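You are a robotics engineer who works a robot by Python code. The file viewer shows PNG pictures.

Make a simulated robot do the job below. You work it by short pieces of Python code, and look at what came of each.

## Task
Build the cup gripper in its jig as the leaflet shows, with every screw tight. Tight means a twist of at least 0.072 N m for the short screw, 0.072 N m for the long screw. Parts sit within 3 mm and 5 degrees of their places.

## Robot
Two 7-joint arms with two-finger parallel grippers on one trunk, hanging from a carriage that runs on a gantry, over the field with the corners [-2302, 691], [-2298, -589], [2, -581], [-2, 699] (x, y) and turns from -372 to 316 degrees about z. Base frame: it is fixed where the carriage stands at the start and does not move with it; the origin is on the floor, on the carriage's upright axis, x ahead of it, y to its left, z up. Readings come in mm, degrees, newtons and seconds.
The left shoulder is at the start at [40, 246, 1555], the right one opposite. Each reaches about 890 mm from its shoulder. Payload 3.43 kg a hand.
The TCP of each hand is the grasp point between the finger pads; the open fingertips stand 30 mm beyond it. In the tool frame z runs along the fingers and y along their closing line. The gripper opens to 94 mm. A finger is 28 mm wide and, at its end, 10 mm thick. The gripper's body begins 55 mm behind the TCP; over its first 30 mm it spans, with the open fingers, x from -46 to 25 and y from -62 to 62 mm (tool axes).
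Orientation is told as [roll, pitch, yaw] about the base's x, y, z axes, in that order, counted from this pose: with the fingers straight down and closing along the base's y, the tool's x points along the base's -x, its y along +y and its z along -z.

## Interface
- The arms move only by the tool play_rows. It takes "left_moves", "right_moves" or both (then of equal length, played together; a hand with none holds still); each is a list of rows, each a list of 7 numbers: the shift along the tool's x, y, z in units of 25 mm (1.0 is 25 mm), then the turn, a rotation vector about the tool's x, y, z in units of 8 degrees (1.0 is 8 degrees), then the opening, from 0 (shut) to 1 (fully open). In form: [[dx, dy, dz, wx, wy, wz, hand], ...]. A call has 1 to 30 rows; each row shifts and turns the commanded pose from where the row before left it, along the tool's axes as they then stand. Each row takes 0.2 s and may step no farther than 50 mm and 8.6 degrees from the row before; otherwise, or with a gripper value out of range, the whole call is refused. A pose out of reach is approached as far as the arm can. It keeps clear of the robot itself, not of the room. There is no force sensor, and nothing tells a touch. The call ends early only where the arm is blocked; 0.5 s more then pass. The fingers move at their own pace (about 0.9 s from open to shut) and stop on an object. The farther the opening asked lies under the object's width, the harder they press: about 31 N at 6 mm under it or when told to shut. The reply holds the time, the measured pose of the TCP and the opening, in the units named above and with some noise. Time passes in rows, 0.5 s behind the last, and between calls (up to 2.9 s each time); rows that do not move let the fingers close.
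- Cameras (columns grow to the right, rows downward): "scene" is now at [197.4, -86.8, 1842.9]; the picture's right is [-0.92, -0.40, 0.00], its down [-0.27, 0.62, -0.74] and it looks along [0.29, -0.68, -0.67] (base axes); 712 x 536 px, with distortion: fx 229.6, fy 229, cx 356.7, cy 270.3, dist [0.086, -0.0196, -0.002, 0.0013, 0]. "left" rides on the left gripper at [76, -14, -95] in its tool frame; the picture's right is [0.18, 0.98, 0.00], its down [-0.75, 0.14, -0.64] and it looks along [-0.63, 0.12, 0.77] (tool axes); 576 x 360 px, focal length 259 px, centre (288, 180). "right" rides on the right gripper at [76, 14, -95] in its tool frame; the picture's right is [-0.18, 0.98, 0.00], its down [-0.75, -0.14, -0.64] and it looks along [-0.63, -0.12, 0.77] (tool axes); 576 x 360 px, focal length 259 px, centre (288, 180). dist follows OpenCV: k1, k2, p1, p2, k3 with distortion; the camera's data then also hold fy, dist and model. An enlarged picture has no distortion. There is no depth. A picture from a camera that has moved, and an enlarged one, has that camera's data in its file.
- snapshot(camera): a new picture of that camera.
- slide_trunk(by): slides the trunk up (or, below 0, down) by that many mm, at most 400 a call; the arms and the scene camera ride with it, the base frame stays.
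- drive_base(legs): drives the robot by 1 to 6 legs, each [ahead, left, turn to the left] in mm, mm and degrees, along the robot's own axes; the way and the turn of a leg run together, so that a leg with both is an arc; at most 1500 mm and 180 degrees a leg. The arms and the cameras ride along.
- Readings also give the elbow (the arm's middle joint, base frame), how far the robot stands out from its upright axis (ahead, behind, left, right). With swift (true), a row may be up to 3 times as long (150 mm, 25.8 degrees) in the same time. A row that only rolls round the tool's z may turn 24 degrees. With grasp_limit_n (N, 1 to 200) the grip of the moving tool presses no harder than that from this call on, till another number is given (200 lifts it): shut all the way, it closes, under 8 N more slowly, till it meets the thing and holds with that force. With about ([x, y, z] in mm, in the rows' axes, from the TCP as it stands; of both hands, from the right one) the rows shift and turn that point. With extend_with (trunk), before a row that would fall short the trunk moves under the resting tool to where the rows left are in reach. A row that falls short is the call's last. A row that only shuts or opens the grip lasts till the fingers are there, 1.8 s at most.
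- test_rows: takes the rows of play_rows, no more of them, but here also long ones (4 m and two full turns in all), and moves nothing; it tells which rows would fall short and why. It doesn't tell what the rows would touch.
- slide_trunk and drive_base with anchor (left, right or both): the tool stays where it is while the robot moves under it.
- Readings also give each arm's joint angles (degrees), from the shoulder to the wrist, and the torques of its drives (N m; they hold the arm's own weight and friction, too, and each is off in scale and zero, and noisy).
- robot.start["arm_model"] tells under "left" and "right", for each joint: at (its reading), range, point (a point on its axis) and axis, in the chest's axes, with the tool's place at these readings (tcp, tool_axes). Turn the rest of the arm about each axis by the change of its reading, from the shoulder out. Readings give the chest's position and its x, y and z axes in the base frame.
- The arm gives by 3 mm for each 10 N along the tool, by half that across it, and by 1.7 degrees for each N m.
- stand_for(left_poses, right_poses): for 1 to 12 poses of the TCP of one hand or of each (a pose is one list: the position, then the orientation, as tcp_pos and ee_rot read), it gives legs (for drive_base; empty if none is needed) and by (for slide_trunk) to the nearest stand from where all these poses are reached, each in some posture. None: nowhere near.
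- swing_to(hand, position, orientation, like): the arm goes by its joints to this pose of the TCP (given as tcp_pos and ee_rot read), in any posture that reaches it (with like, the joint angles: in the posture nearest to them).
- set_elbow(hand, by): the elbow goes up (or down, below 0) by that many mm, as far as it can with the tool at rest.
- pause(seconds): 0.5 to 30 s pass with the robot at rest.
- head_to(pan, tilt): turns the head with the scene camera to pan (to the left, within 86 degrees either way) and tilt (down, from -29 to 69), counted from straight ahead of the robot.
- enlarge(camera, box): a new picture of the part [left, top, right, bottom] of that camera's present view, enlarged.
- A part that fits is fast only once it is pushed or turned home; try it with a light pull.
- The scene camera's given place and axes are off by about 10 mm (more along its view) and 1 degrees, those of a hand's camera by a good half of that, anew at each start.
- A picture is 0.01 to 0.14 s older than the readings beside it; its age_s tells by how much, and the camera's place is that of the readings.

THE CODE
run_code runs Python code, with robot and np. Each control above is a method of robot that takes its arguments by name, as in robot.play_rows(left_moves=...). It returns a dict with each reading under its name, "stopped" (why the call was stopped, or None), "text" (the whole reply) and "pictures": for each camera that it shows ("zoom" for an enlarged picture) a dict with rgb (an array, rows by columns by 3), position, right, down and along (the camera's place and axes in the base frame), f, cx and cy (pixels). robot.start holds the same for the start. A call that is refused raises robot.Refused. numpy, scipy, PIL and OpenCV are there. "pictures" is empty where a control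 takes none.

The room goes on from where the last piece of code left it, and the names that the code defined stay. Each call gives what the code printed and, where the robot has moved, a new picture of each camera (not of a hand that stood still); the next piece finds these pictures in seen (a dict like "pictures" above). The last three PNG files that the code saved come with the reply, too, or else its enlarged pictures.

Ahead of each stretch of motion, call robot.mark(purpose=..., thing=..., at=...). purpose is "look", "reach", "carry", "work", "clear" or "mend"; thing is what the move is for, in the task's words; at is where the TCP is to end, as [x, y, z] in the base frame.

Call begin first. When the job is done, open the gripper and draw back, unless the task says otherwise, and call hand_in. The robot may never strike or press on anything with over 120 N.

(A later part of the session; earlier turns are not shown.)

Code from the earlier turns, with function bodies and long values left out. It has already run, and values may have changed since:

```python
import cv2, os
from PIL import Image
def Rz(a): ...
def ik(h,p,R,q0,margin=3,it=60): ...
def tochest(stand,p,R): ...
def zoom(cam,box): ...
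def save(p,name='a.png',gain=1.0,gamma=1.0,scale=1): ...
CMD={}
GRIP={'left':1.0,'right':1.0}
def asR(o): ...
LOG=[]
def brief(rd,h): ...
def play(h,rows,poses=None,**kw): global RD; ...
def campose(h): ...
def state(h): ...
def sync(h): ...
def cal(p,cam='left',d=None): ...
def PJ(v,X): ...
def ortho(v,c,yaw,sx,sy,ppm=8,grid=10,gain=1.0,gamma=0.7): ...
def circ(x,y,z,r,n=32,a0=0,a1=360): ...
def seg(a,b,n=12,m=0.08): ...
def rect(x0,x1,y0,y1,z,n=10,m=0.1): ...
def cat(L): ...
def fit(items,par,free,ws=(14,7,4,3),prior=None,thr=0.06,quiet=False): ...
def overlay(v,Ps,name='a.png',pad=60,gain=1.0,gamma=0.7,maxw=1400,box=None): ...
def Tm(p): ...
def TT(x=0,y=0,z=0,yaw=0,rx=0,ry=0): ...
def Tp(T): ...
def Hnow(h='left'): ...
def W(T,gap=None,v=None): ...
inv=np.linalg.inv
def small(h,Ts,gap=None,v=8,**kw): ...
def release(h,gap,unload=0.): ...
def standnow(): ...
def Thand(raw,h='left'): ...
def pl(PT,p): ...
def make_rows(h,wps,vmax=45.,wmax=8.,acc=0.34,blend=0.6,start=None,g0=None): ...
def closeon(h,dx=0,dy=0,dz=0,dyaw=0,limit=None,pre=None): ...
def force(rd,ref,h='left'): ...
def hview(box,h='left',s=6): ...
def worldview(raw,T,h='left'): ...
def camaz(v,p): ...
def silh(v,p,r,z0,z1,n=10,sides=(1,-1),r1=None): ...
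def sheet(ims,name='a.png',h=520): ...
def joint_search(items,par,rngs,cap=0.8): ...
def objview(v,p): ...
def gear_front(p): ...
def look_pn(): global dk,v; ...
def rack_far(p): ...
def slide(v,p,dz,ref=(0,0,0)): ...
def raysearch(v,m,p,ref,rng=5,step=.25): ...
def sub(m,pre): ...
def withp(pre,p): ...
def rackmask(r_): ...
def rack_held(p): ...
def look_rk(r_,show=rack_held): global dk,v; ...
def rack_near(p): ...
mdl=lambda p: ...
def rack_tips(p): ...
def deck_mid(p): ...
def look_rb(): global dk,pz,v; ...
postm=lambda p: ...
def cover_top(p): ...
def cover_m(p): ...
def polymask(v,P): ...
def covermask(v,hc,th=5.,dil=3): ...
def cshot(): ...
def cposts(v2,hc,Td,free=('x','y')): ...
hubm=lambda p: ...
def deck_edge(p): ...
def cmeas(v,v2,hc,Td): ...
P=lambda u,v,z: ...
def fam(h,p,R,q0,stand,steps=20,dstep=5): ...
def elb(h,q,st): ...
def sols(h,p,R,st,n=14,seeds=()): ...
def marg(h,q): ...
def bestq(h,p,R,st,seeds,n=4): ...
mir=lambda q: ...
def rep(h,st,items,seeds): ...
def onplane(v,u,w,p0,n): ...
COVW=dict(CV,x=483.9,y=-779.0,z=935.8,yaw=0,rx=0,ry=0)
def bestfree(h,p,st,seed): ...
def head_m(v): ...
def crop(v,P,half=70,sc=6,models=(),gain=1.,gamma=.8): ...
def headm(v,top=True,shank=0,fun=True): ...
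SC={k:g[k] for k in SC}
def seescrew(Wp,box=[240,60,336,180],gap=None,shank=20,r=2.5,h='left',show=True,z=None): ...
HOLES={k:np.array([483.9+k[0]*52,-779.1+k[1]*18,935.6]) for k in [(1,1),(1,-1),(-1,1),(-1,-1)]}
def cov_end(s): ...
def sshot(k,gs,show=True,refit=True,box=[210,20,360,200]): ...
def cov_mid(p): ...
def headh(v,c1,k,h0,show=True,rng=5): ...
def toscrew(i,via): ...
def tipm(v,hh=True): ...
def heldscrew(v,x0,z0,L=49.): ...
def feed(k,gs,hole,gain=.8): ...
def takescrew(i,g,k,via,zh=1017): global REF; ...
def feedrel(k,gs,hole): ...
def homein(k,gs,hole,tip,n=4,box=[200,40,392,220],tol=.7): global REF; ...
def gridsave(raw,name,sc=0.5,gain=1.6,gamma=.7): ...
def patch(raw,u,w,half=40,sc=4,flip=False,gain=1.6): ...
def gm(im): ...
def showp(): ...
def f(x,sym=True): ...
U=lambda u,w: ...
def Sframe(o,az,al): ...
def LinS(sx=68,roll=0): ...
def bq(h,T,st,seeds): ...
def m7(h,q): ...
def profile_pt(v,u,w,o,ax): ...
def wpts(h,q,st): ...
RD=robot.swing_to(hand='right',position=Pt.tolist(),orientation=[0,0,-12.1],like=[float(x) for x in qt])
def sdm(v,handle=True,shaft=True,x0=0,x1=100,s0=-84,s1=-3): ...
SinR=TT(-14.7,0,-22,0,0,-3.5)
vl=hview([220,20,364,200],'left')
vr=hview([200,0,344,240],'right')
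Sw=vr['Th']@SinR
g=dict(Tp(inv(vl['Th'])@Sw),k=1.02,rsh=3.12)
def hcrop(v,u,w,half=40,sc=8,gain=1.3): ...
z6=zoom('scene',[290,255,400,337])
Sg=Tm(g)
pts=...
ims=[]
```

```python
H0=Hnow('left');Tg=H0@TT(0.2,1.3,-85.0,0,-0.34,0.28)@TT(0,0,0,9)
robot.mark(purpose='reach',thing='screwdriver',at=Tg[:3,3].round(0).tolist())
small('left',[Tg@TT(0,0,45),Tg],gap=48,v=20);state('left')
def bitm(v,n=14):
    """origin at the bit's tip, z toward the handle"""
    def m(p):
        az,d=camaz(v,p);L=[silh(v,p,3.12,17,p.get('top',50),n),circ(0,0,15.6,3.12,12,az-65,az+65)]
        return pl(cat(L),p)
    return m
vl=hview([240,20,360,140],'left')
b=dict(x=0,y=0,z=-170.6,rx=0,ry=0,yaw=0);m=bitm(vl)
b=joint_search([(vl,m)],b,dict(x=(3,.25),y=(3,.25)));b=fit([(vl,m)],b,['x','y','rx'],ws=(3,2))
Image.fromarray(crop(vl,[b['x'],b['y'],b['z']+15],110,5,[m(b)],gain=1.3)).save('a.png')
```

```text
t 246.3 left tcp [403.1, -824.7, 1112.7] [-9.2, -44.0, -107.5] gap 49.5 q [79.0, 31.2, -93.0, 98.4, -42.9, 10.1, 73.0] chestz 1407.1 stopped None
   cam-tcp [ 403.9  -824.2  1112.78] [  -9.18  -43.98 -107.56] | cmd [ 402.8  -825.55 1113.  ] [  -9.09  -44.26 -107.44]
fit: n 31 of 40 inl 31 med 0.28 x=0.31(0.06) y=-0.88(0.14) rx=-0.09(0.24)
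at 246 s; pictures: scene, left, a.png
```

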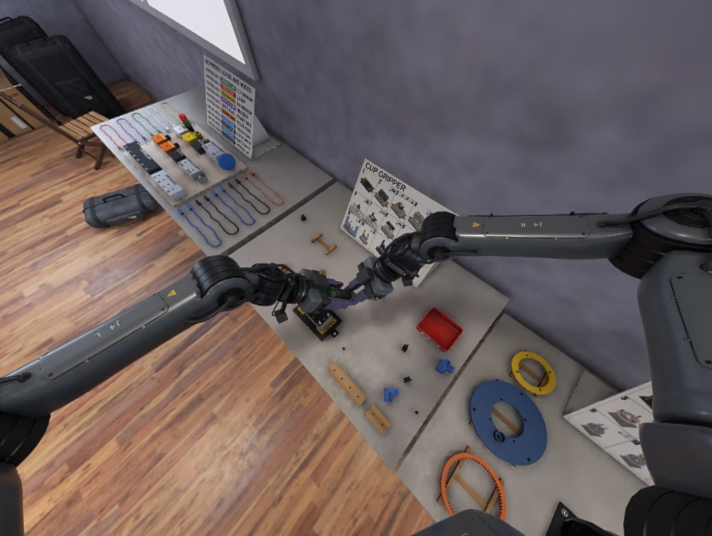

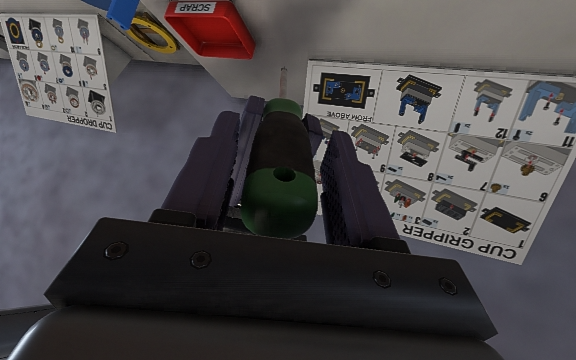

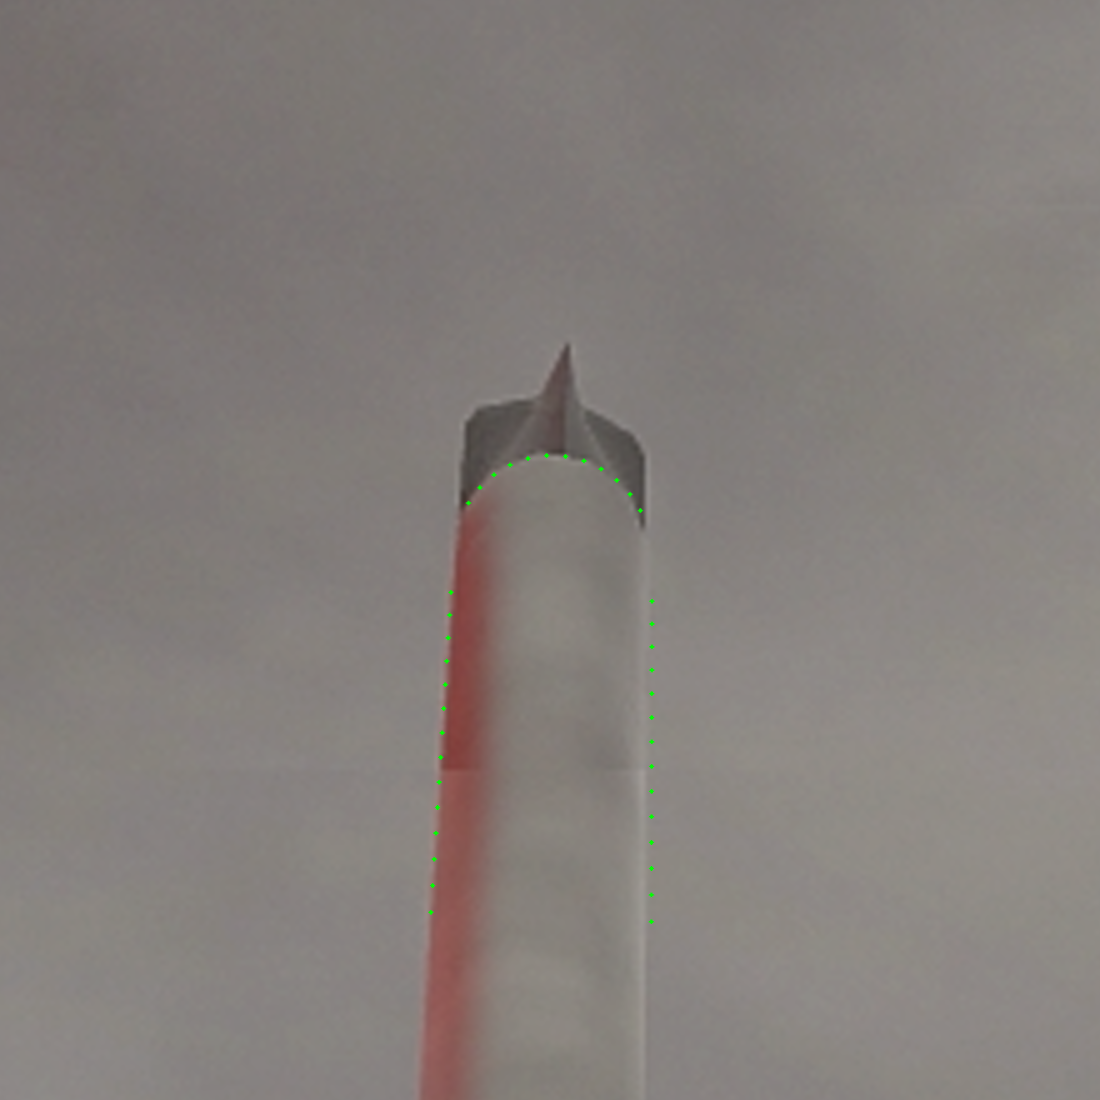

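```python
closeon('left',0.1,-0.7,0,limit=200)
def seebit(b,box=[240,20,360,140],show=True,free=('x','y','rx')):
    vl=hview(box,'left');m=bitm(vl);b=joint_search([(vl,m)],b,dict(x=(2,.25),y=(2,.25)));b=fit([(vl,m)],b,list(free),ws=(3,2),prior=dict(rx=.3) if 'rx' in free else None)
    if show: Image.fromarray(crop(vl,[b['x'],b['y'],b['z']+15],110,4,[m(b)],gain=1.3)).save('a.png')
    return vl,b
vl,b=seebit(b);print(RD['left_finger_gap'],RD['right_finger_gap'])
z6=zoom('scene',[300,262,390,330]);save(z6,'b.png',scale=1.6,gain=1.2,gamma=.8)
```

```text
t 247.3 left tcp [401.4, -824.4, 1111.9] [-9.2, -44.0, -107.5] gap 31.5 q [78.9, 31.3, -92.9, 98.7, -42.8, 10.0, 73.0] chestz 1407.1 stopped None
fit: n 29 of 40 inl 29 med 0.47 x=0.45(0.06) y=-0.07(0.09) rx=-0.09(0.10)
31.5 27.7
at 247 s; pictures: scene, left, a.png, b.png
```

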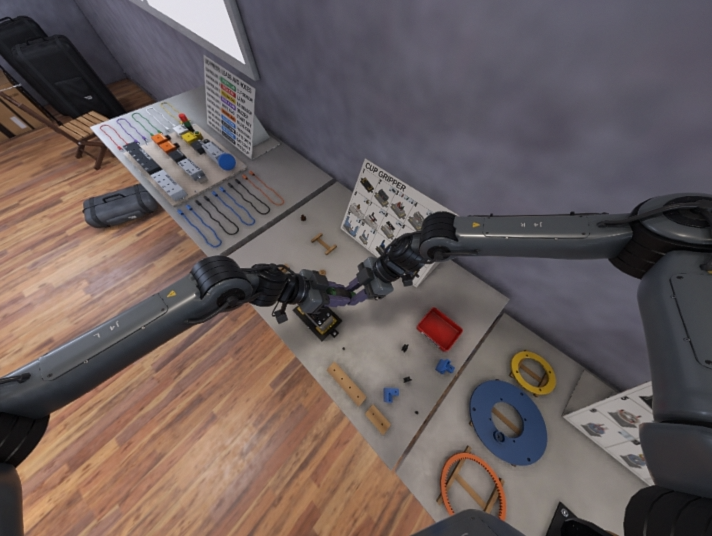

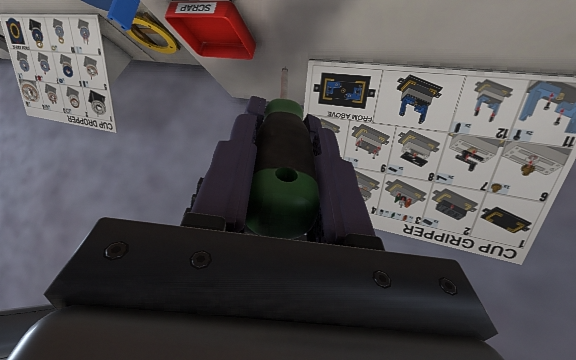

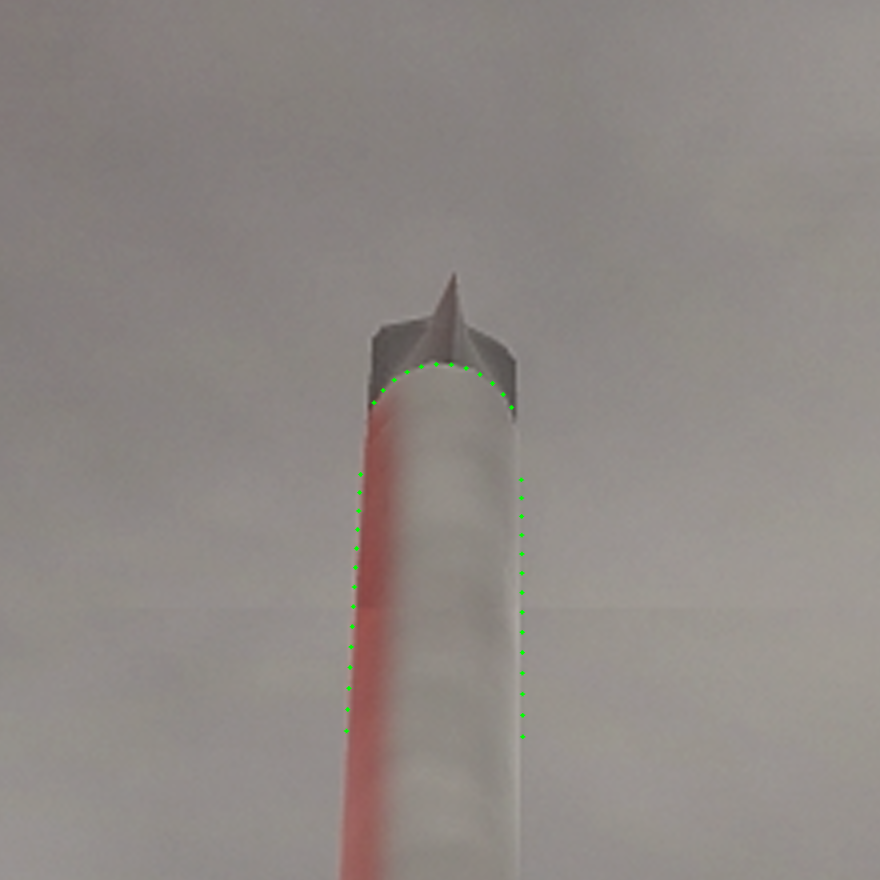

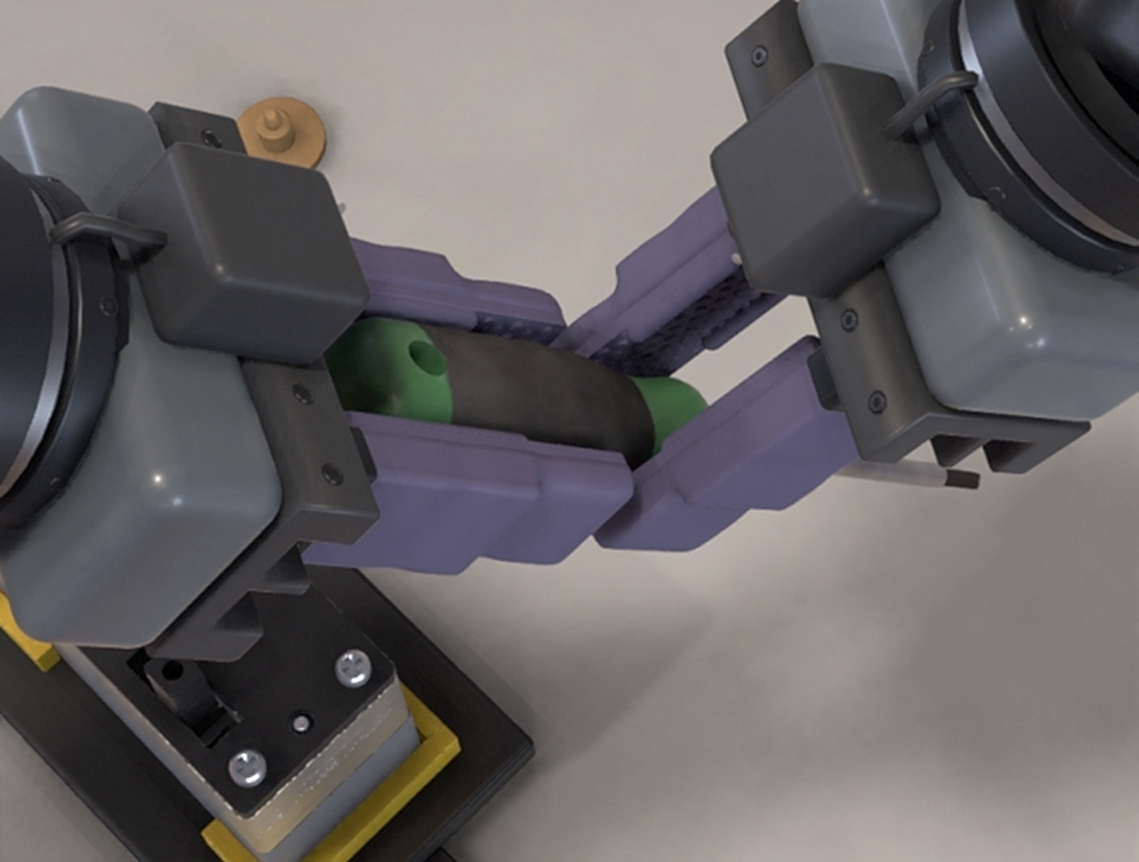

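```python
HAND_L=Hnow('left').copy();HAND_R=Hnow('right').copy();QL_HO=RD['left_joint angles'];QR_HO=RD['right_joint angles']
HAND_Lm=vl['Th'].copy();HAND_Rm=Thand(campose('right'),'right')
robot.mark(purpose='clear',thing='screwdriver',at=[391,-940,1085])
release('right',64)
vl,b=seebit(b);BIT=dict(b)
st=standnow()
for yaw in (-40,-102,-190,-280,-360):
    q,e=ik('left',*tochest(st,np.array([432,-797,1125.]),asR(yaw)),[105,3,-121,86,-60,18,(yaw+203+180)%360-180],margin=0);print(yaw,q.round(0),round(e,1))
```

```text
t 248.3 right tcp [375.5, -868.8, 1091.5] [0.4, -41.6, 60.1] gap 64.4 q [89.5, 47.2, -110.2, 106.5, -33.9, 14.5, 63.4] chestz 1407.1 stopped None
fit: n 21 of 40 inl 19 med 0.12 x=0.43(0.10) y=-0.34(0.15) rx=0.09(0.25)
-40 [ 109.    4. -120.   88.  -62.   20.  162.] 0.0
-102 [ 109.    4. -120.   88.  -62.   20.  100.] 0.0
-190 [ 109.    4. -120.   88.  -62.   20.   12.] 0.0
-280 [ 109.    4. -120.   88.  -62.   20.  -78.] 0.0
-360 [ 109.    4. -120.   88.  -62.   20. -158.] 0.0
at 248 s; pictures: scene, right, a.png
```

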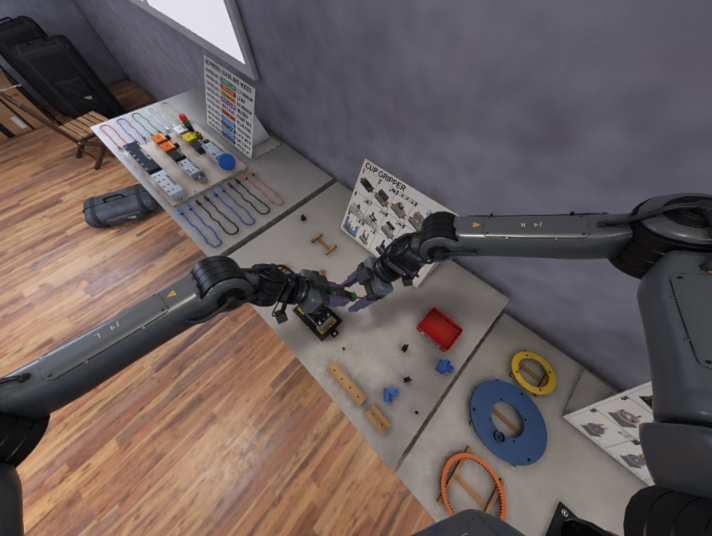

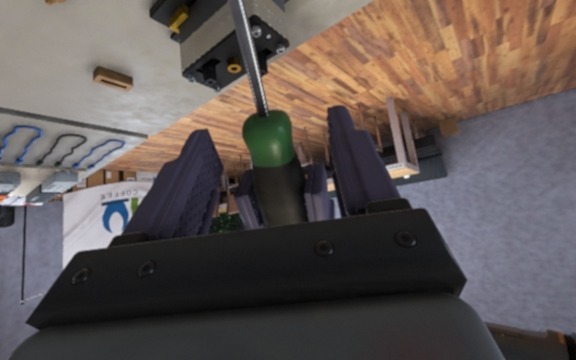

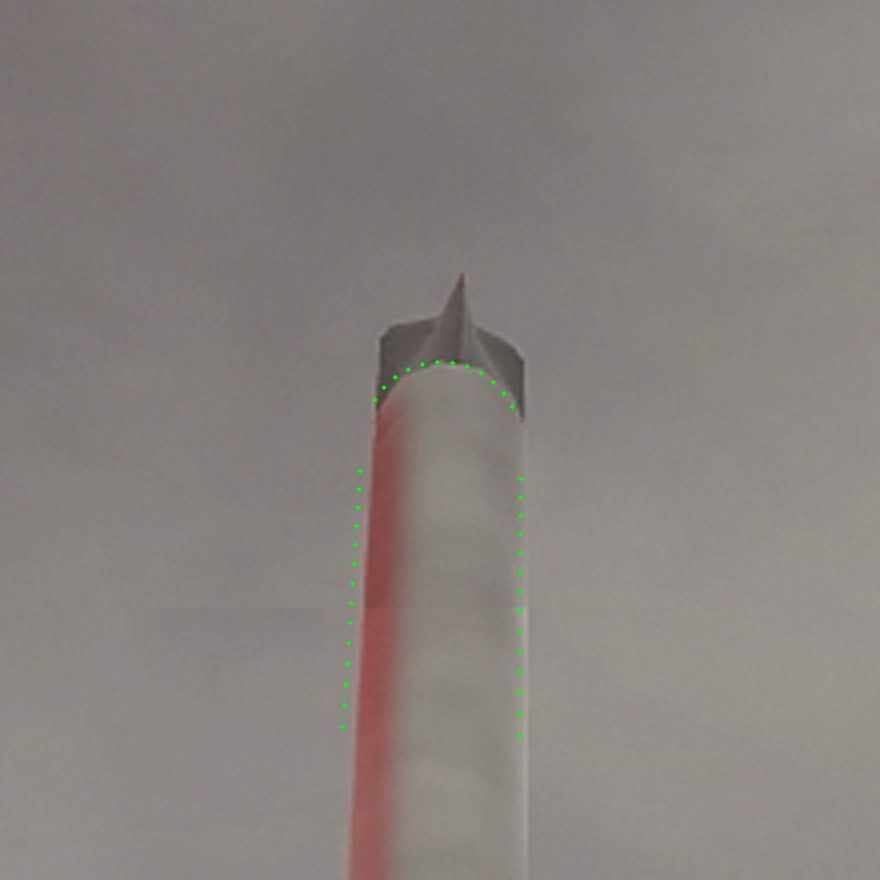

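```python
def bitm(v,n=14):
    def m(p):
        az,d=camaz(v,p);L=[silh(v,p,2.95,17,p.get('top',50),n),circ(0,0,15.6,2.95,12,az-65,az+65)]
        return pl(cat(L),p)
    return m
vl,b=seebit(b,show=False);BIT=dict(b)
def both(wl,wr,delay_l=0,delay_r=0,test_only=False,**kw):
    global RD
    rl,pl_=make_rows('left',wl);rr,pr=make_rows('right',wr)
    z=lambda g:[0,0,0,0,0,0,g]
    rl=[z(GRIP['left'])]*delay_l+rl;rr=[z(GRIP['right'])]*delay_r+rr;n=max(len(rl),len(rr))
    rl+=[z(rl[-1][6])]*(n-len(rl));rr+=[z(rr[-1][6])]*(n-len(rr))
    t=robot.test_rows(left_moves=rl,right_moves=rr)['text'];print(n,t[:300])
    if test_only or 'every row is in reach' not in t: return False
    RD=robot.play_rows(left_moves=rl,right_moves=rr,**kw)
    GRIP['left'],GRIP['right']=rl[-1][6],rr[-1][6];CMD['left'],CMD['right']=pl_[-1],pr[-1]
    brief(RD,'left');brief(RD,'right');LOG.append(('left',CMD['left'],RD))
    if RD['stopped']: sync('left');sync('right')
    return RD['stopped'] is None
OBS=TT(385,-950,1080,60,0,-48)
HR=Hnow('right');Rm_=TT(-18,-31,8)@HR
hp=HOLES[(-1,-1)]
robot.mark(purpose='carry',thing='screwdriver',at=[hp[0],hp[1],1127])
wl=[((hp[0],hp[1],1138),-102,None,30),((hp[0],hp[1],1127),-102,None,10)]
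wr=[W(TT(-35,-60,0)@HR,None,25),W(OBS,None,25)]
both(wl,wr);state('left');state('right')
```

```text
fit: n 31 of 40 inl 31 med 0.35 x=0.26(0.06) y=-0.09(0.12) rx=0.15(0.21)
9 every row is in reach
t 250.6 left tcp [431.8, -797.5, 1127.0] [-0.2, 0.3, -102.0] gap 31.5 q [105.1, 5.0, -113.1, 86.7, -69.6, 16.4, 96.9] chestz 1403.3 stopped None
t 250.6 right tcp [385.8, -951.2, 1082.5] [0.0, -47.9, 59.9] gap 64.4 q [88.4, 51.4, -112.0, 94.9, -29.6, 29.0, 54.5] chestz 1403.3 stopped None
   cam-tcp [ 432.82 -797.36 1127.17] [  -0.09    0.46 -102.14] | cmd [ 431.9 -797.1 1127. ] [   0.    0. -102.]
   cam-tcp [ 384.1  -952.64 1080.93] [ -0.01 -47.91  59.92] | cmd [ 385. -950. 1080.] [  0. -48.  60.]
at 251 s; pictures: scene, right, left, 1776_zoom.png, 1777_zoom.png, 1778_zoom.png
```

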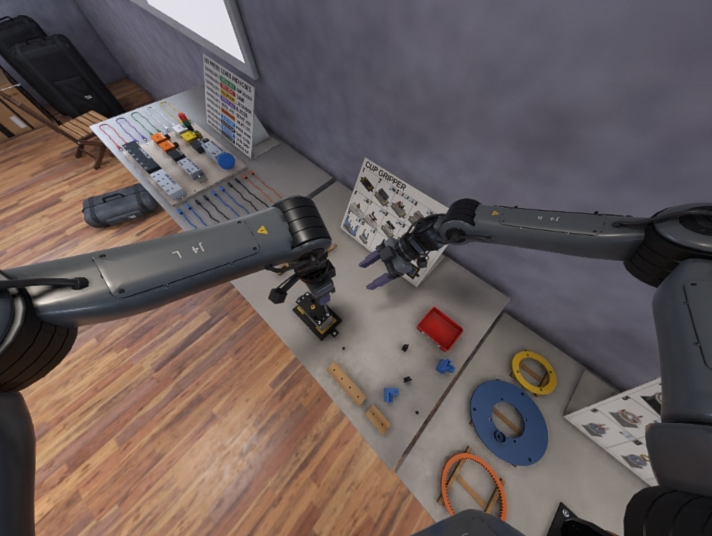

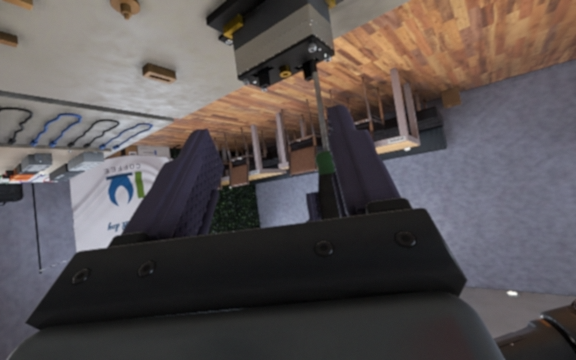

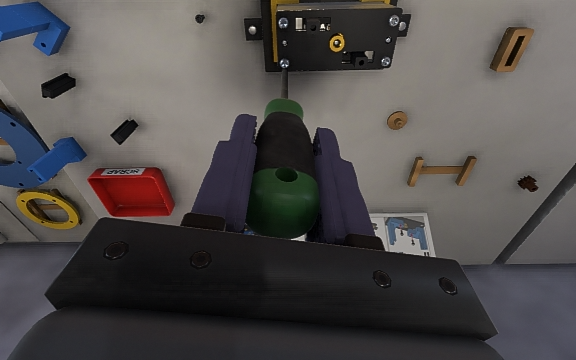

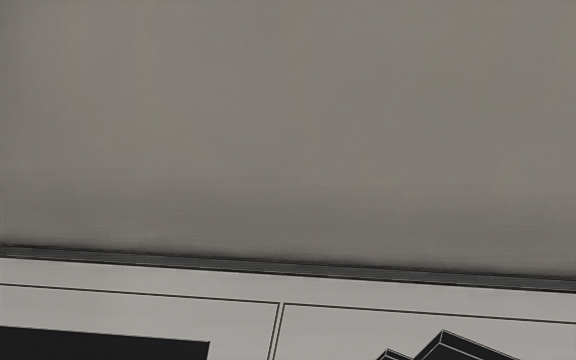

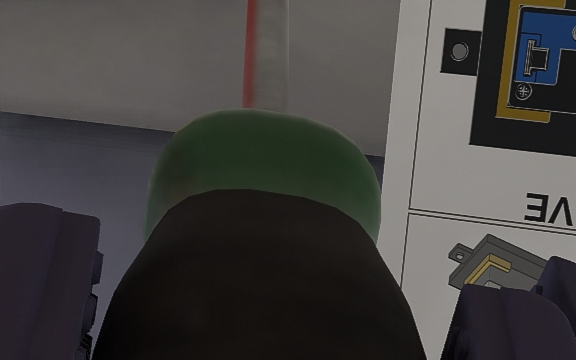

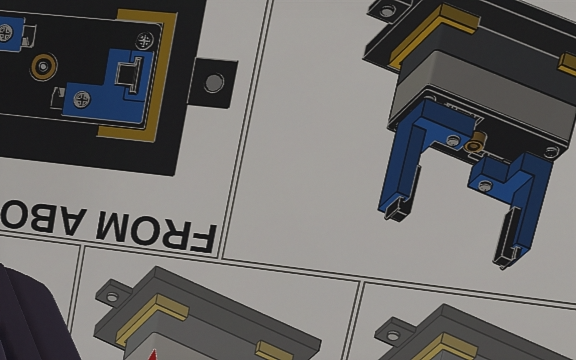

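```python
vl=hview([250,0,420,110],'left');save(vl,'a.png',gain=1.4,gamma=.8,scale=1.35)
vr=hview([225,20,345,110],'right');Image.fromarray(cv2.resize(np.clip(255*(vr['rgb'][::-1,::-1]/255.*1.5)**.7,0,255).astype(np.uint8),None,fx=2,fy=2,interpolation=cv2.INTER_CUBIC)).save('b.png')
```

```text
at 251 s; pictures: a.png, b.png
```

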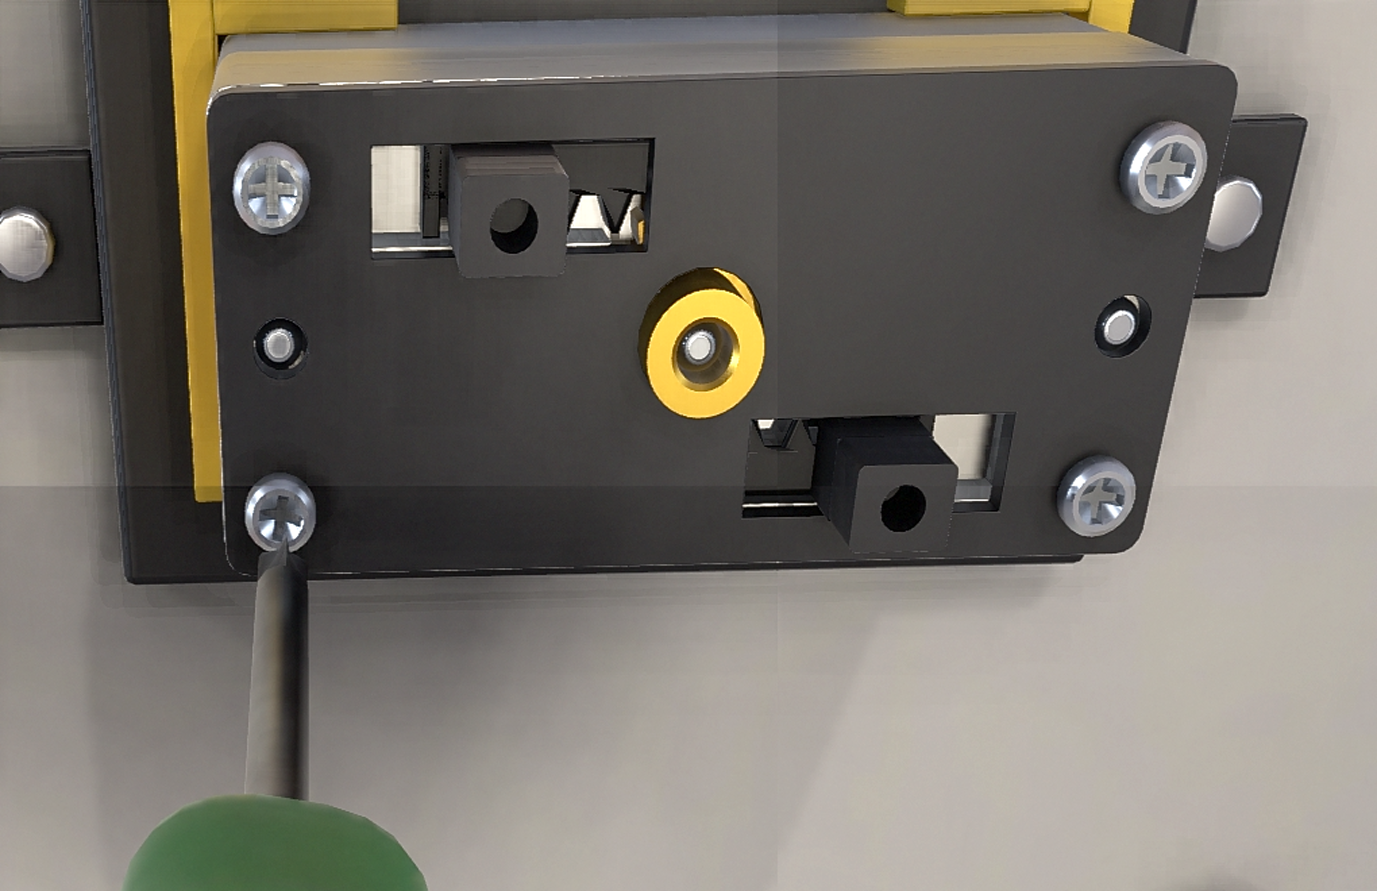

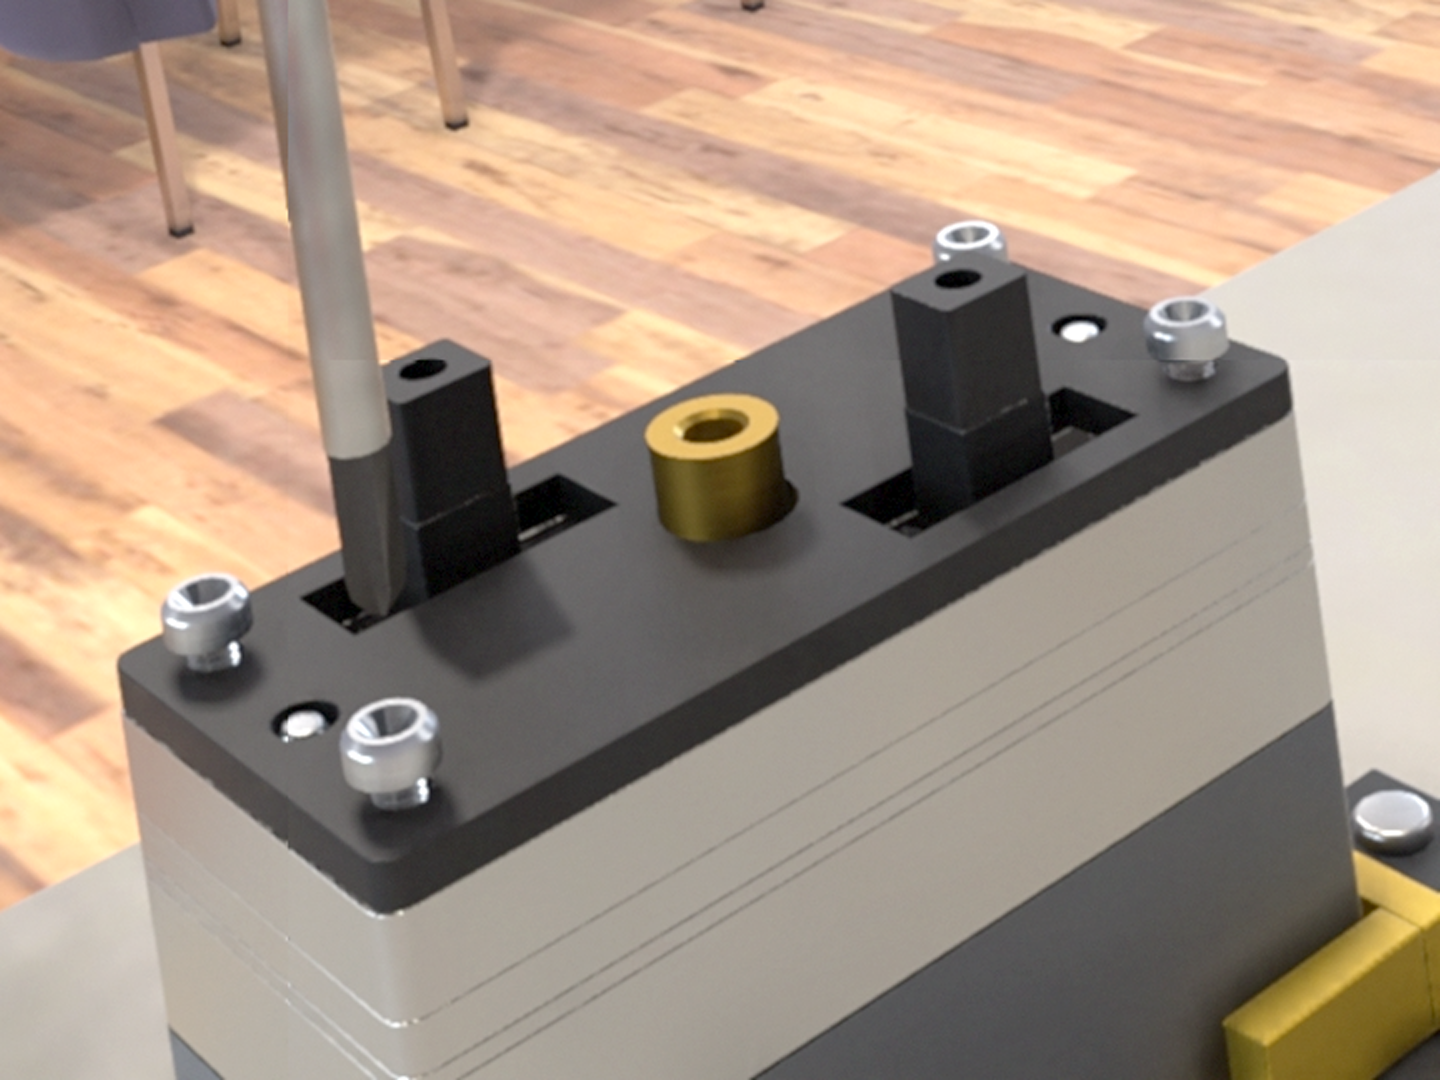

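```python
def cov_side(p):
    t=p.get('th',4.5)
    L=[seg((-54,-26.96,0),(54,-26.96,0),24),seg((-54,-26.96,-t),(54,-26.96,-t),24),seg((-60,-21,0),(-60,21,0),12),seg((-60,-21,-t),(-60,21,-t),12),seg((-8,26.96,0),(30,26.96,0),10),seg((60,-8,0),(60,8,0),4),
       circ(52,0,0,p['pr'],10),circ(-52,0,0,p['pr'],10),seg((7.23,-21,0),(7.23,-10,0),4),seg((40.6,-21,0),(40.6,-10,0),4),seg((32,-21.2,0),(40,-21.2,0),3),seg((-7.23,10,0),(-7.23,21,0),4),seg((-40.6,10,0),(-40.6,21,0),4)]
    return pl(cat(L),p)
def cov_top(p):
    L=[rect(-60,60,-26.96,26.96,0,20,.08),circ(52,0,0,p['pr'],12),circ(-52,0,0,p['pr'],12)]
    for s in (1,-1): L+=[seg((s*7.23,-s*21,0),(s*7.23,-s*10,0),4),seg((s*40.6,-s*21,0),(s*40.6,-s*10,0),4),seg((s*33,-s*21.2,0),(s*40,-s*21.2,0),3),seg((s*33,-s*9.7,0),(s*40,-s*9.7,0),3),seg((s*8,-s*21.2,0),(s*15,-s*21.2,0),3),seg((s*8,-s*9.7,0),(s*15,-s*9.7,0),3)]
    return pl(cat(L),p)
def wview(box,h):
    v=hview(box,h);w=worldview(v['raw'],v['Th'],h);w['Th']=v['Th'];w['hv']=v;return w
def infit(w,model,guess,free=('x','y','z','yaw'),r=2.5,quiet=False,**kw):
    g=joint_search([(w,model)],guess,dict(x=(r,.5),y=(r,.5),z=(r*.8,1.))) if r else guess
    g=fit([(w,model)],g,list(free),ws=(5,3,2),quiet=quiet,**kw);o=objview(w,g);o.pop('_g',None);return o,g
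wr=wview([225,20,345,110],'right');wl=wview([250,0,420,110],'left')
oR_,gR=infit(wr,cov_side,dict(COVW,th=4.5),free=('x','y','z','yaw','rx','ry','th'),prior=dict(rx=.2,ry=.2))
oL_,gL=infit(wl,cov_top,COVW,free=('x','y','z','yaw','rx','ry'),prior=dict(rx=.2,ry=.2))
def head_side(v):
    def m(p):
        az,d=camaz(v,p);L=[silh(v,p,p['R'],-p['ch'],-p['hh'],4),circ(0,0,-p['hh'],p['R'],12,az-70,az+70),circ(0,0,0,p['rt'],12,az+110,az+250),circ(0,0,0,p['rf'],16)]
        return pl(cat(L),p)
    return m
HD={}
for k in HOLES:
    its=[(oR_,head_side(oR_)),(oL_,headm(oL_))]
    p=dict(SC,x=52*k[0],y=18*k[1],z=7,yaw=0,rx=0,ry=0);p=joint_search(its,p,dict(z=(2,.25),x=(.5,.25),y=(.5,.25)));HD[k]=fit(its,p,['x','y','z']+(['hh'] if k==(-1,-1) else []),ws=(3,2))
im=overlay(oR_,[cov_side(dict(gR,x=0,y=0,z=0,yaw=0,rx=0,ry=0))]+[head_side(oR_)(HD[k]) for k in HD],name=None,gain=1.5);Image.fromarray(im[::-1,::-1]).save('a.png')
```

```text
fit: n 81 of 125 inl 78 med 0.10 x=482.58(0.27) y=-778.13(0.45) z=933.42(0.27) yaw=0.23(0.14) rx=-0.02(0.07) ry=-0.01(0.06) th=4.76(0.08)
fit: n 122 of 144 inl 115 med 0.25 x=484.66(0.04) y=-777.83(0.04) z=935.72(0.19) yaw=0.43(0.04) rx=-0.70(0.34) ry=0.01(0.07)
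fit: n 74 of 124 inl 73 med 0.15 x=51.51(0.06) y=17.40(0.03) z=7.41(0.17)
fit: n 77 of 124 inl 70 med 0.23 x=51.27(0.05) y=-18.55(0.04) z=7.15(0.10)
fit: n 80 of 124 inl 78 med 0.19 x=-52.50(0.03) y=17.83(0.03) z=7.10(0.09)
fit: n 88 of 124 inl 85 med 0.14 x=-52.66(0.03) y=-18.14(0.03) z=7.04(0.06) hh=4.22(0.09)
at 251 s; pictures: a.png
```

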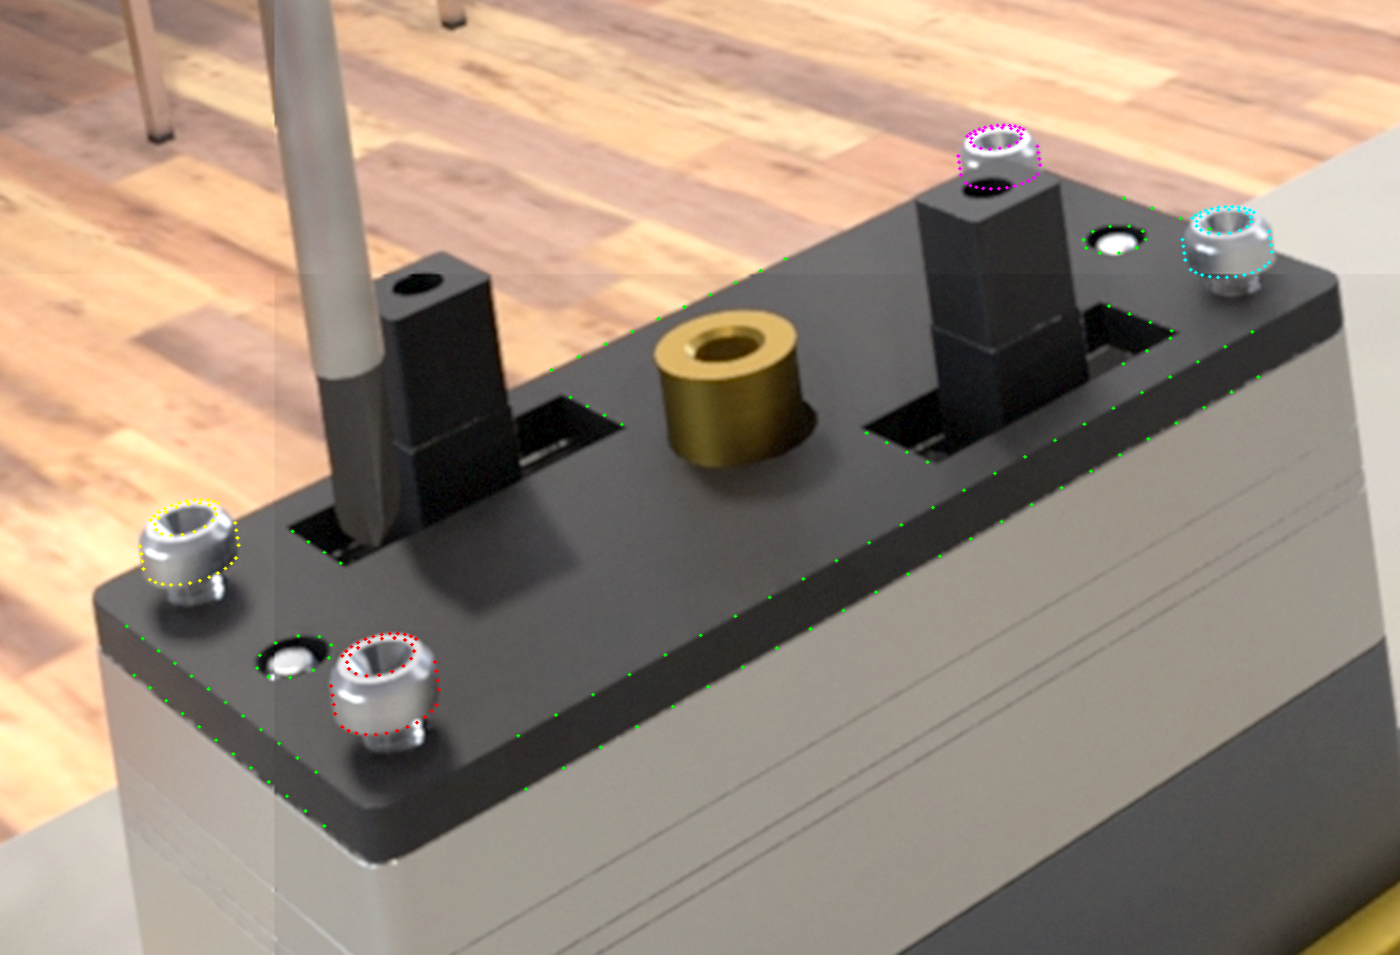

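```python
SC['hh']=4.1
def bit_side(v):
    def m(p):
        az,d=camaz(v,p);L=[silh(v,p,2.95,17,45,12),circ(0,0,15.6,2.95,10,az-65,az+65)]
        return pl(cat(L),p)
    return m
def bitfit(oL_,gL,oR_,wl,quiet=False):
    T=inv(Tm(gL))@wl['Th']@TT(BIT['x'],BIT['y'],BIT['z']);p=Tp(T);p.update(yaw=0,rx=0,ry=0)
    its=[(oL_,bitm(oL_)),(oR_,bit_side(oR_))]
    p=joint_search(its,p,dict(x=(1,.33),y=(1,.33),z=(3,.5)));p=fit(its,p,['x','y','z','rx','ry'],ws=(3,2),prior=dict(rx=.5,ry=.5),quiet=quiet)
    return p
pb=bitfit(oL_,gL,oR_,wl);print('tip in hand',(inv(wl['Th'])@Tm(gL)@Tm(pb))[:3,3])
def crossang(v,p,show=False):
    """angle of the cross recess (cover frame), from the dark slots in an ortho view"""
    im=ortho(v,np.array([p['x'],p['y'],p['z']-0.9]),0,5,5,ppm=20,grid=0).astype(np.float32).mean(2)
    yy,xx=np.mgrid[:200,:200];X=(xx-99.5)/20;Y=-(yy-99.5)/20;r=np.hypot(X,Y);th=np.arctan2(Y,X);m=(r>1.2)&(r<2.3)
    c=((im[m]-im[m].mean())*np.exp(4j*th[m])).sum();a=(np.degrees(np.angle(-c))/4+45)%90-45
    return a,ortho(v,np.array([p['x'],p['y'],p['z']-0.9]),0,6,6,ppm=25,grid=0)
res=[crossang(oL_,HD[k]) for k in HD];print({k:round(r[0],1) for k,r in zip(HD,res)})
imb=crop(oR_,[pb['x'],pb['y'],pb['z']+5],75,4,[bit_side(oR_)(pb),np.array([[pb['x'],pb['y'],pb['z']]])],gain=2)[::-1,::-1]
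Image.fromarray(np.hstack([np.vstack([np.hstack([res[0][1],res[1][1]]),np.hstack([res[2][1],res[3][1]])]),imb])).save('a.png')
```

```text
fit: n 56 of 74 inl 56 med 0.33 x=-52.23(0.09) y=-19.28(0.08) z=17.83(0.07) rx=-0.01(0.16) ry=-0.01(0.14)
tip in hand [   1.39    0.01 -173.37]
{(1, 1): np.float64(23.2), (1, -1): np.float64(12.7), (-1, 1): np.float64(1.8), (-1, -1): np.float64(-4.9)}
at 251 s; pictures: a.png
```

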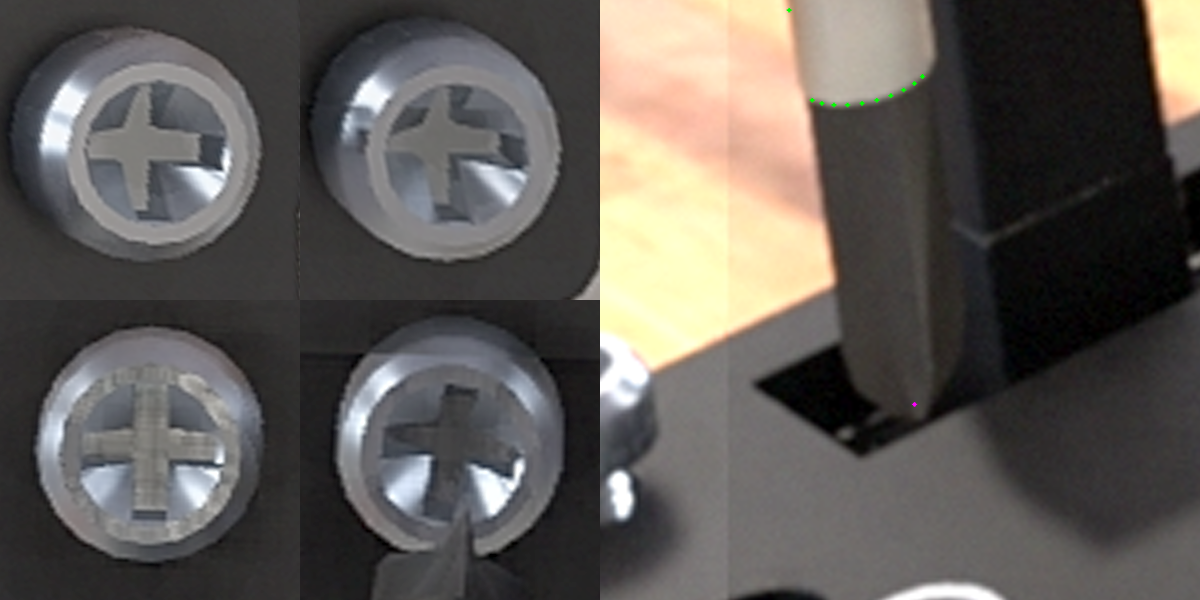

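```python
BIT.update(x=1.2,y=0,z=-173.4)
def side(k,show=True,box=None,zg=None,name='a.png'):
    """head height and bit depth from the right camera, in the cover's frame"""
    global gR
    wr=wview([225,20,345,110] if box is None else box,'right')
    o,gR=infit(wr,cov_side,gR,free=('x','y','z'),r=1.5,quiet=True)
    hd=HD[k];m=head_side(o);h=joint_search([(o,m)],hd,dict(z=(1.6,.1)));h=fit([(o,m)],h,['z'],ws=(2.5,2),quiet=True);HD[k]=h
    zb=RD['left_tcp_pos'][2]+BIT['z']-935.8 if zg is None else zg
    pb=dict(x=hd['x'],y=hd['y'],z=zb,yaw=0,rx=0,ry=0);mb=bit_side(o);az=np.radians(camaz(o,hd)[0]+90)
    mm=lambda p:mb(dict(pb,x=hd['x']+p['u']*np.cos(az),y=hd['y']+p['u']*np.sin(az),z=p['z']))
    q=joint_search([(o,mm)],dict(u=0,z=zb),dict(u=(3,.25),z=(3,.25)));q=fit([(o,mm)],q,['u','z'],ws=(3,2),quiet=True)
    print('   head z %.2f (gap %.2f)  bit origin z %.2f (rel. head %.2f) side %.2f | j7 %.1f tq7 %.2f'%(h['z'],h['z']-h['hh'],q['z'],q['z']-h['z'],q['u'],RD['left_joint angles'][6],RD['left_joint torques'][6]))
    im=crop(o,[hd['x'],hd['y'],hd['z']+5],100,3,[m(h),mm(q)],gain=1.6)[::-1,::-1]
    if show: Image.fromarray(im).save(name)
    return h,q,im
REF=RD;print(RD['left_joint torques'])
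robot.mark(purpose='work',thing='long screw',at=[431.3,-797,1112])
small('left',[TT(-0.5,0.5,-7)@Hnow(),TT(-0.5,0.5,-13)@Hnow()],v=6)
k=(-1,-1);h,q,im=side(k);print(force(RD,REF),RD['left_joint torques'])
```

```text
[24.23, 2.43, 8.39, -2.16, -0.41, 0.01, 0.15]
t 251.8 left tcp [431.1, -795.8, 1112.6] [-0.2, 0.4, -102.0] gap 31.5 q [103.7, 4.9, -113.6, 86.5, -68.9, 15.1, 96.9] chestz 1403.4 stopped None
   head z 7.07 (gap 2.86)  bit origin z 4.24 (rel. head -2.84) side -0.27 | j7 96.9 tq7 0.19
[-0.31  0.02  1.37] [24.38, 1.66, 7.46, -2.54, -0.39, 0.1, 0.19]
at 252 s; pictures: scene, left, a.png
```

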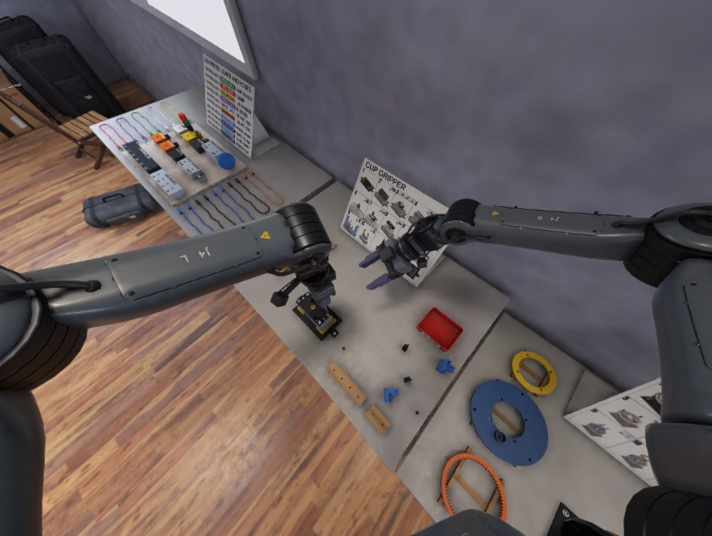

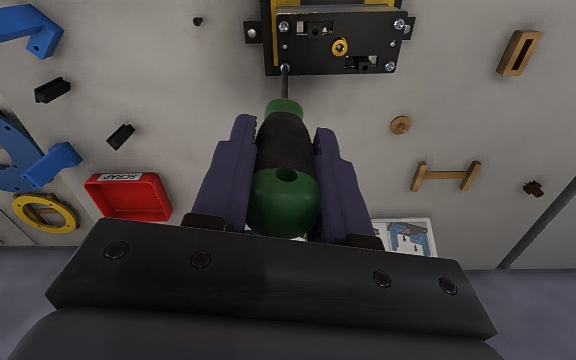

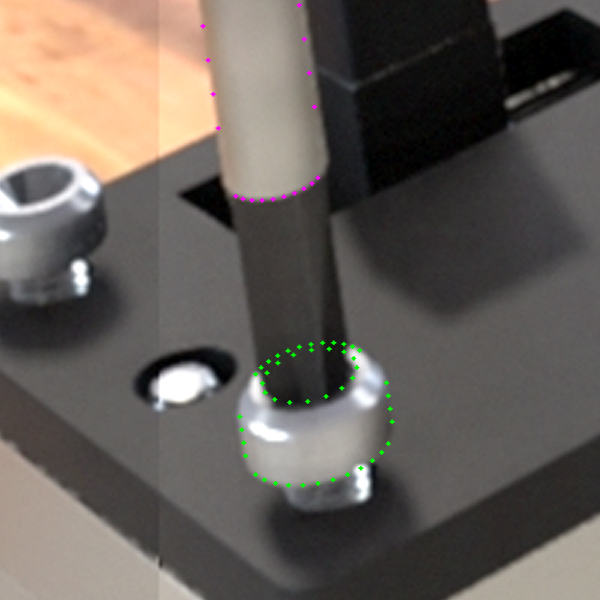

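```python
def rollrows(deg,step=23.9,g=None):
    g=GRIP['left'] if g is None else g;n=int(np.ceil(abs(deg)/step-1e-9));return [[0,0,0,0,0,deg/n/8,g]]*n
def shiftrow(dx,dy,dz,R):   # world shift, as one row
    d=R.T@np.array([dx,dy,dz])/25;return [[float(d[0]),float(d[1]),float(d[2]),0,0,0,GRIP['left']]]
def seq(ops,**kw):
    """ops: ('s',dx,dy,dz) world shift, ('r',deg[,step]) clockwise roll, ('w',n) rest"""
    p,R=CMD['left'];p=p.copy();rows=[]
    for o in ops:
        if o[0]=='s': rows+=shiftrow(*o[1:],R);p=p+np.array(o[1:])
        elif o[0]=='r': rows+=rollrows(*o[1:]);R=Rz(-o[1])@R
        else: rows+=[[0,0,0,0,0,0,GRIP['left']]]*o[1]
    assert len(rows)<=30,len(rows)
    t=robot.test_rows(left_moves=rows)['text']
    if 'every row is in reach' not in t: print('NOT PLAYED',t);return False
    return play('left',rows,[(p,R)],**kw)
seq([('s',0,0,-2.3),('r',95)])
h,q,im=side(k);print(force(RD,REF),RD['left_joint torques'])
```

```text
t 253.3 left tcp [431.8, -798.1, 1114.2] [0.1, 0.2, 163.1] gap 31.5 q [113.8, -0.1, -128.8, 90.2, -51.2, 23.5, 11.0] chestz 1405.6 stopped None
   head z 6.81 (gap 2.59)  bit origin z 3.96 (rel. head -2.85) side 0.19 | j7 11.0 tq7 0.11
[-1.32 -0.78  8.95] [20.49, 2.59, 5.1, -1.85, -0.54, 0.22, 0.11]
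at 253 s; pictures: scene, left, a.png
```

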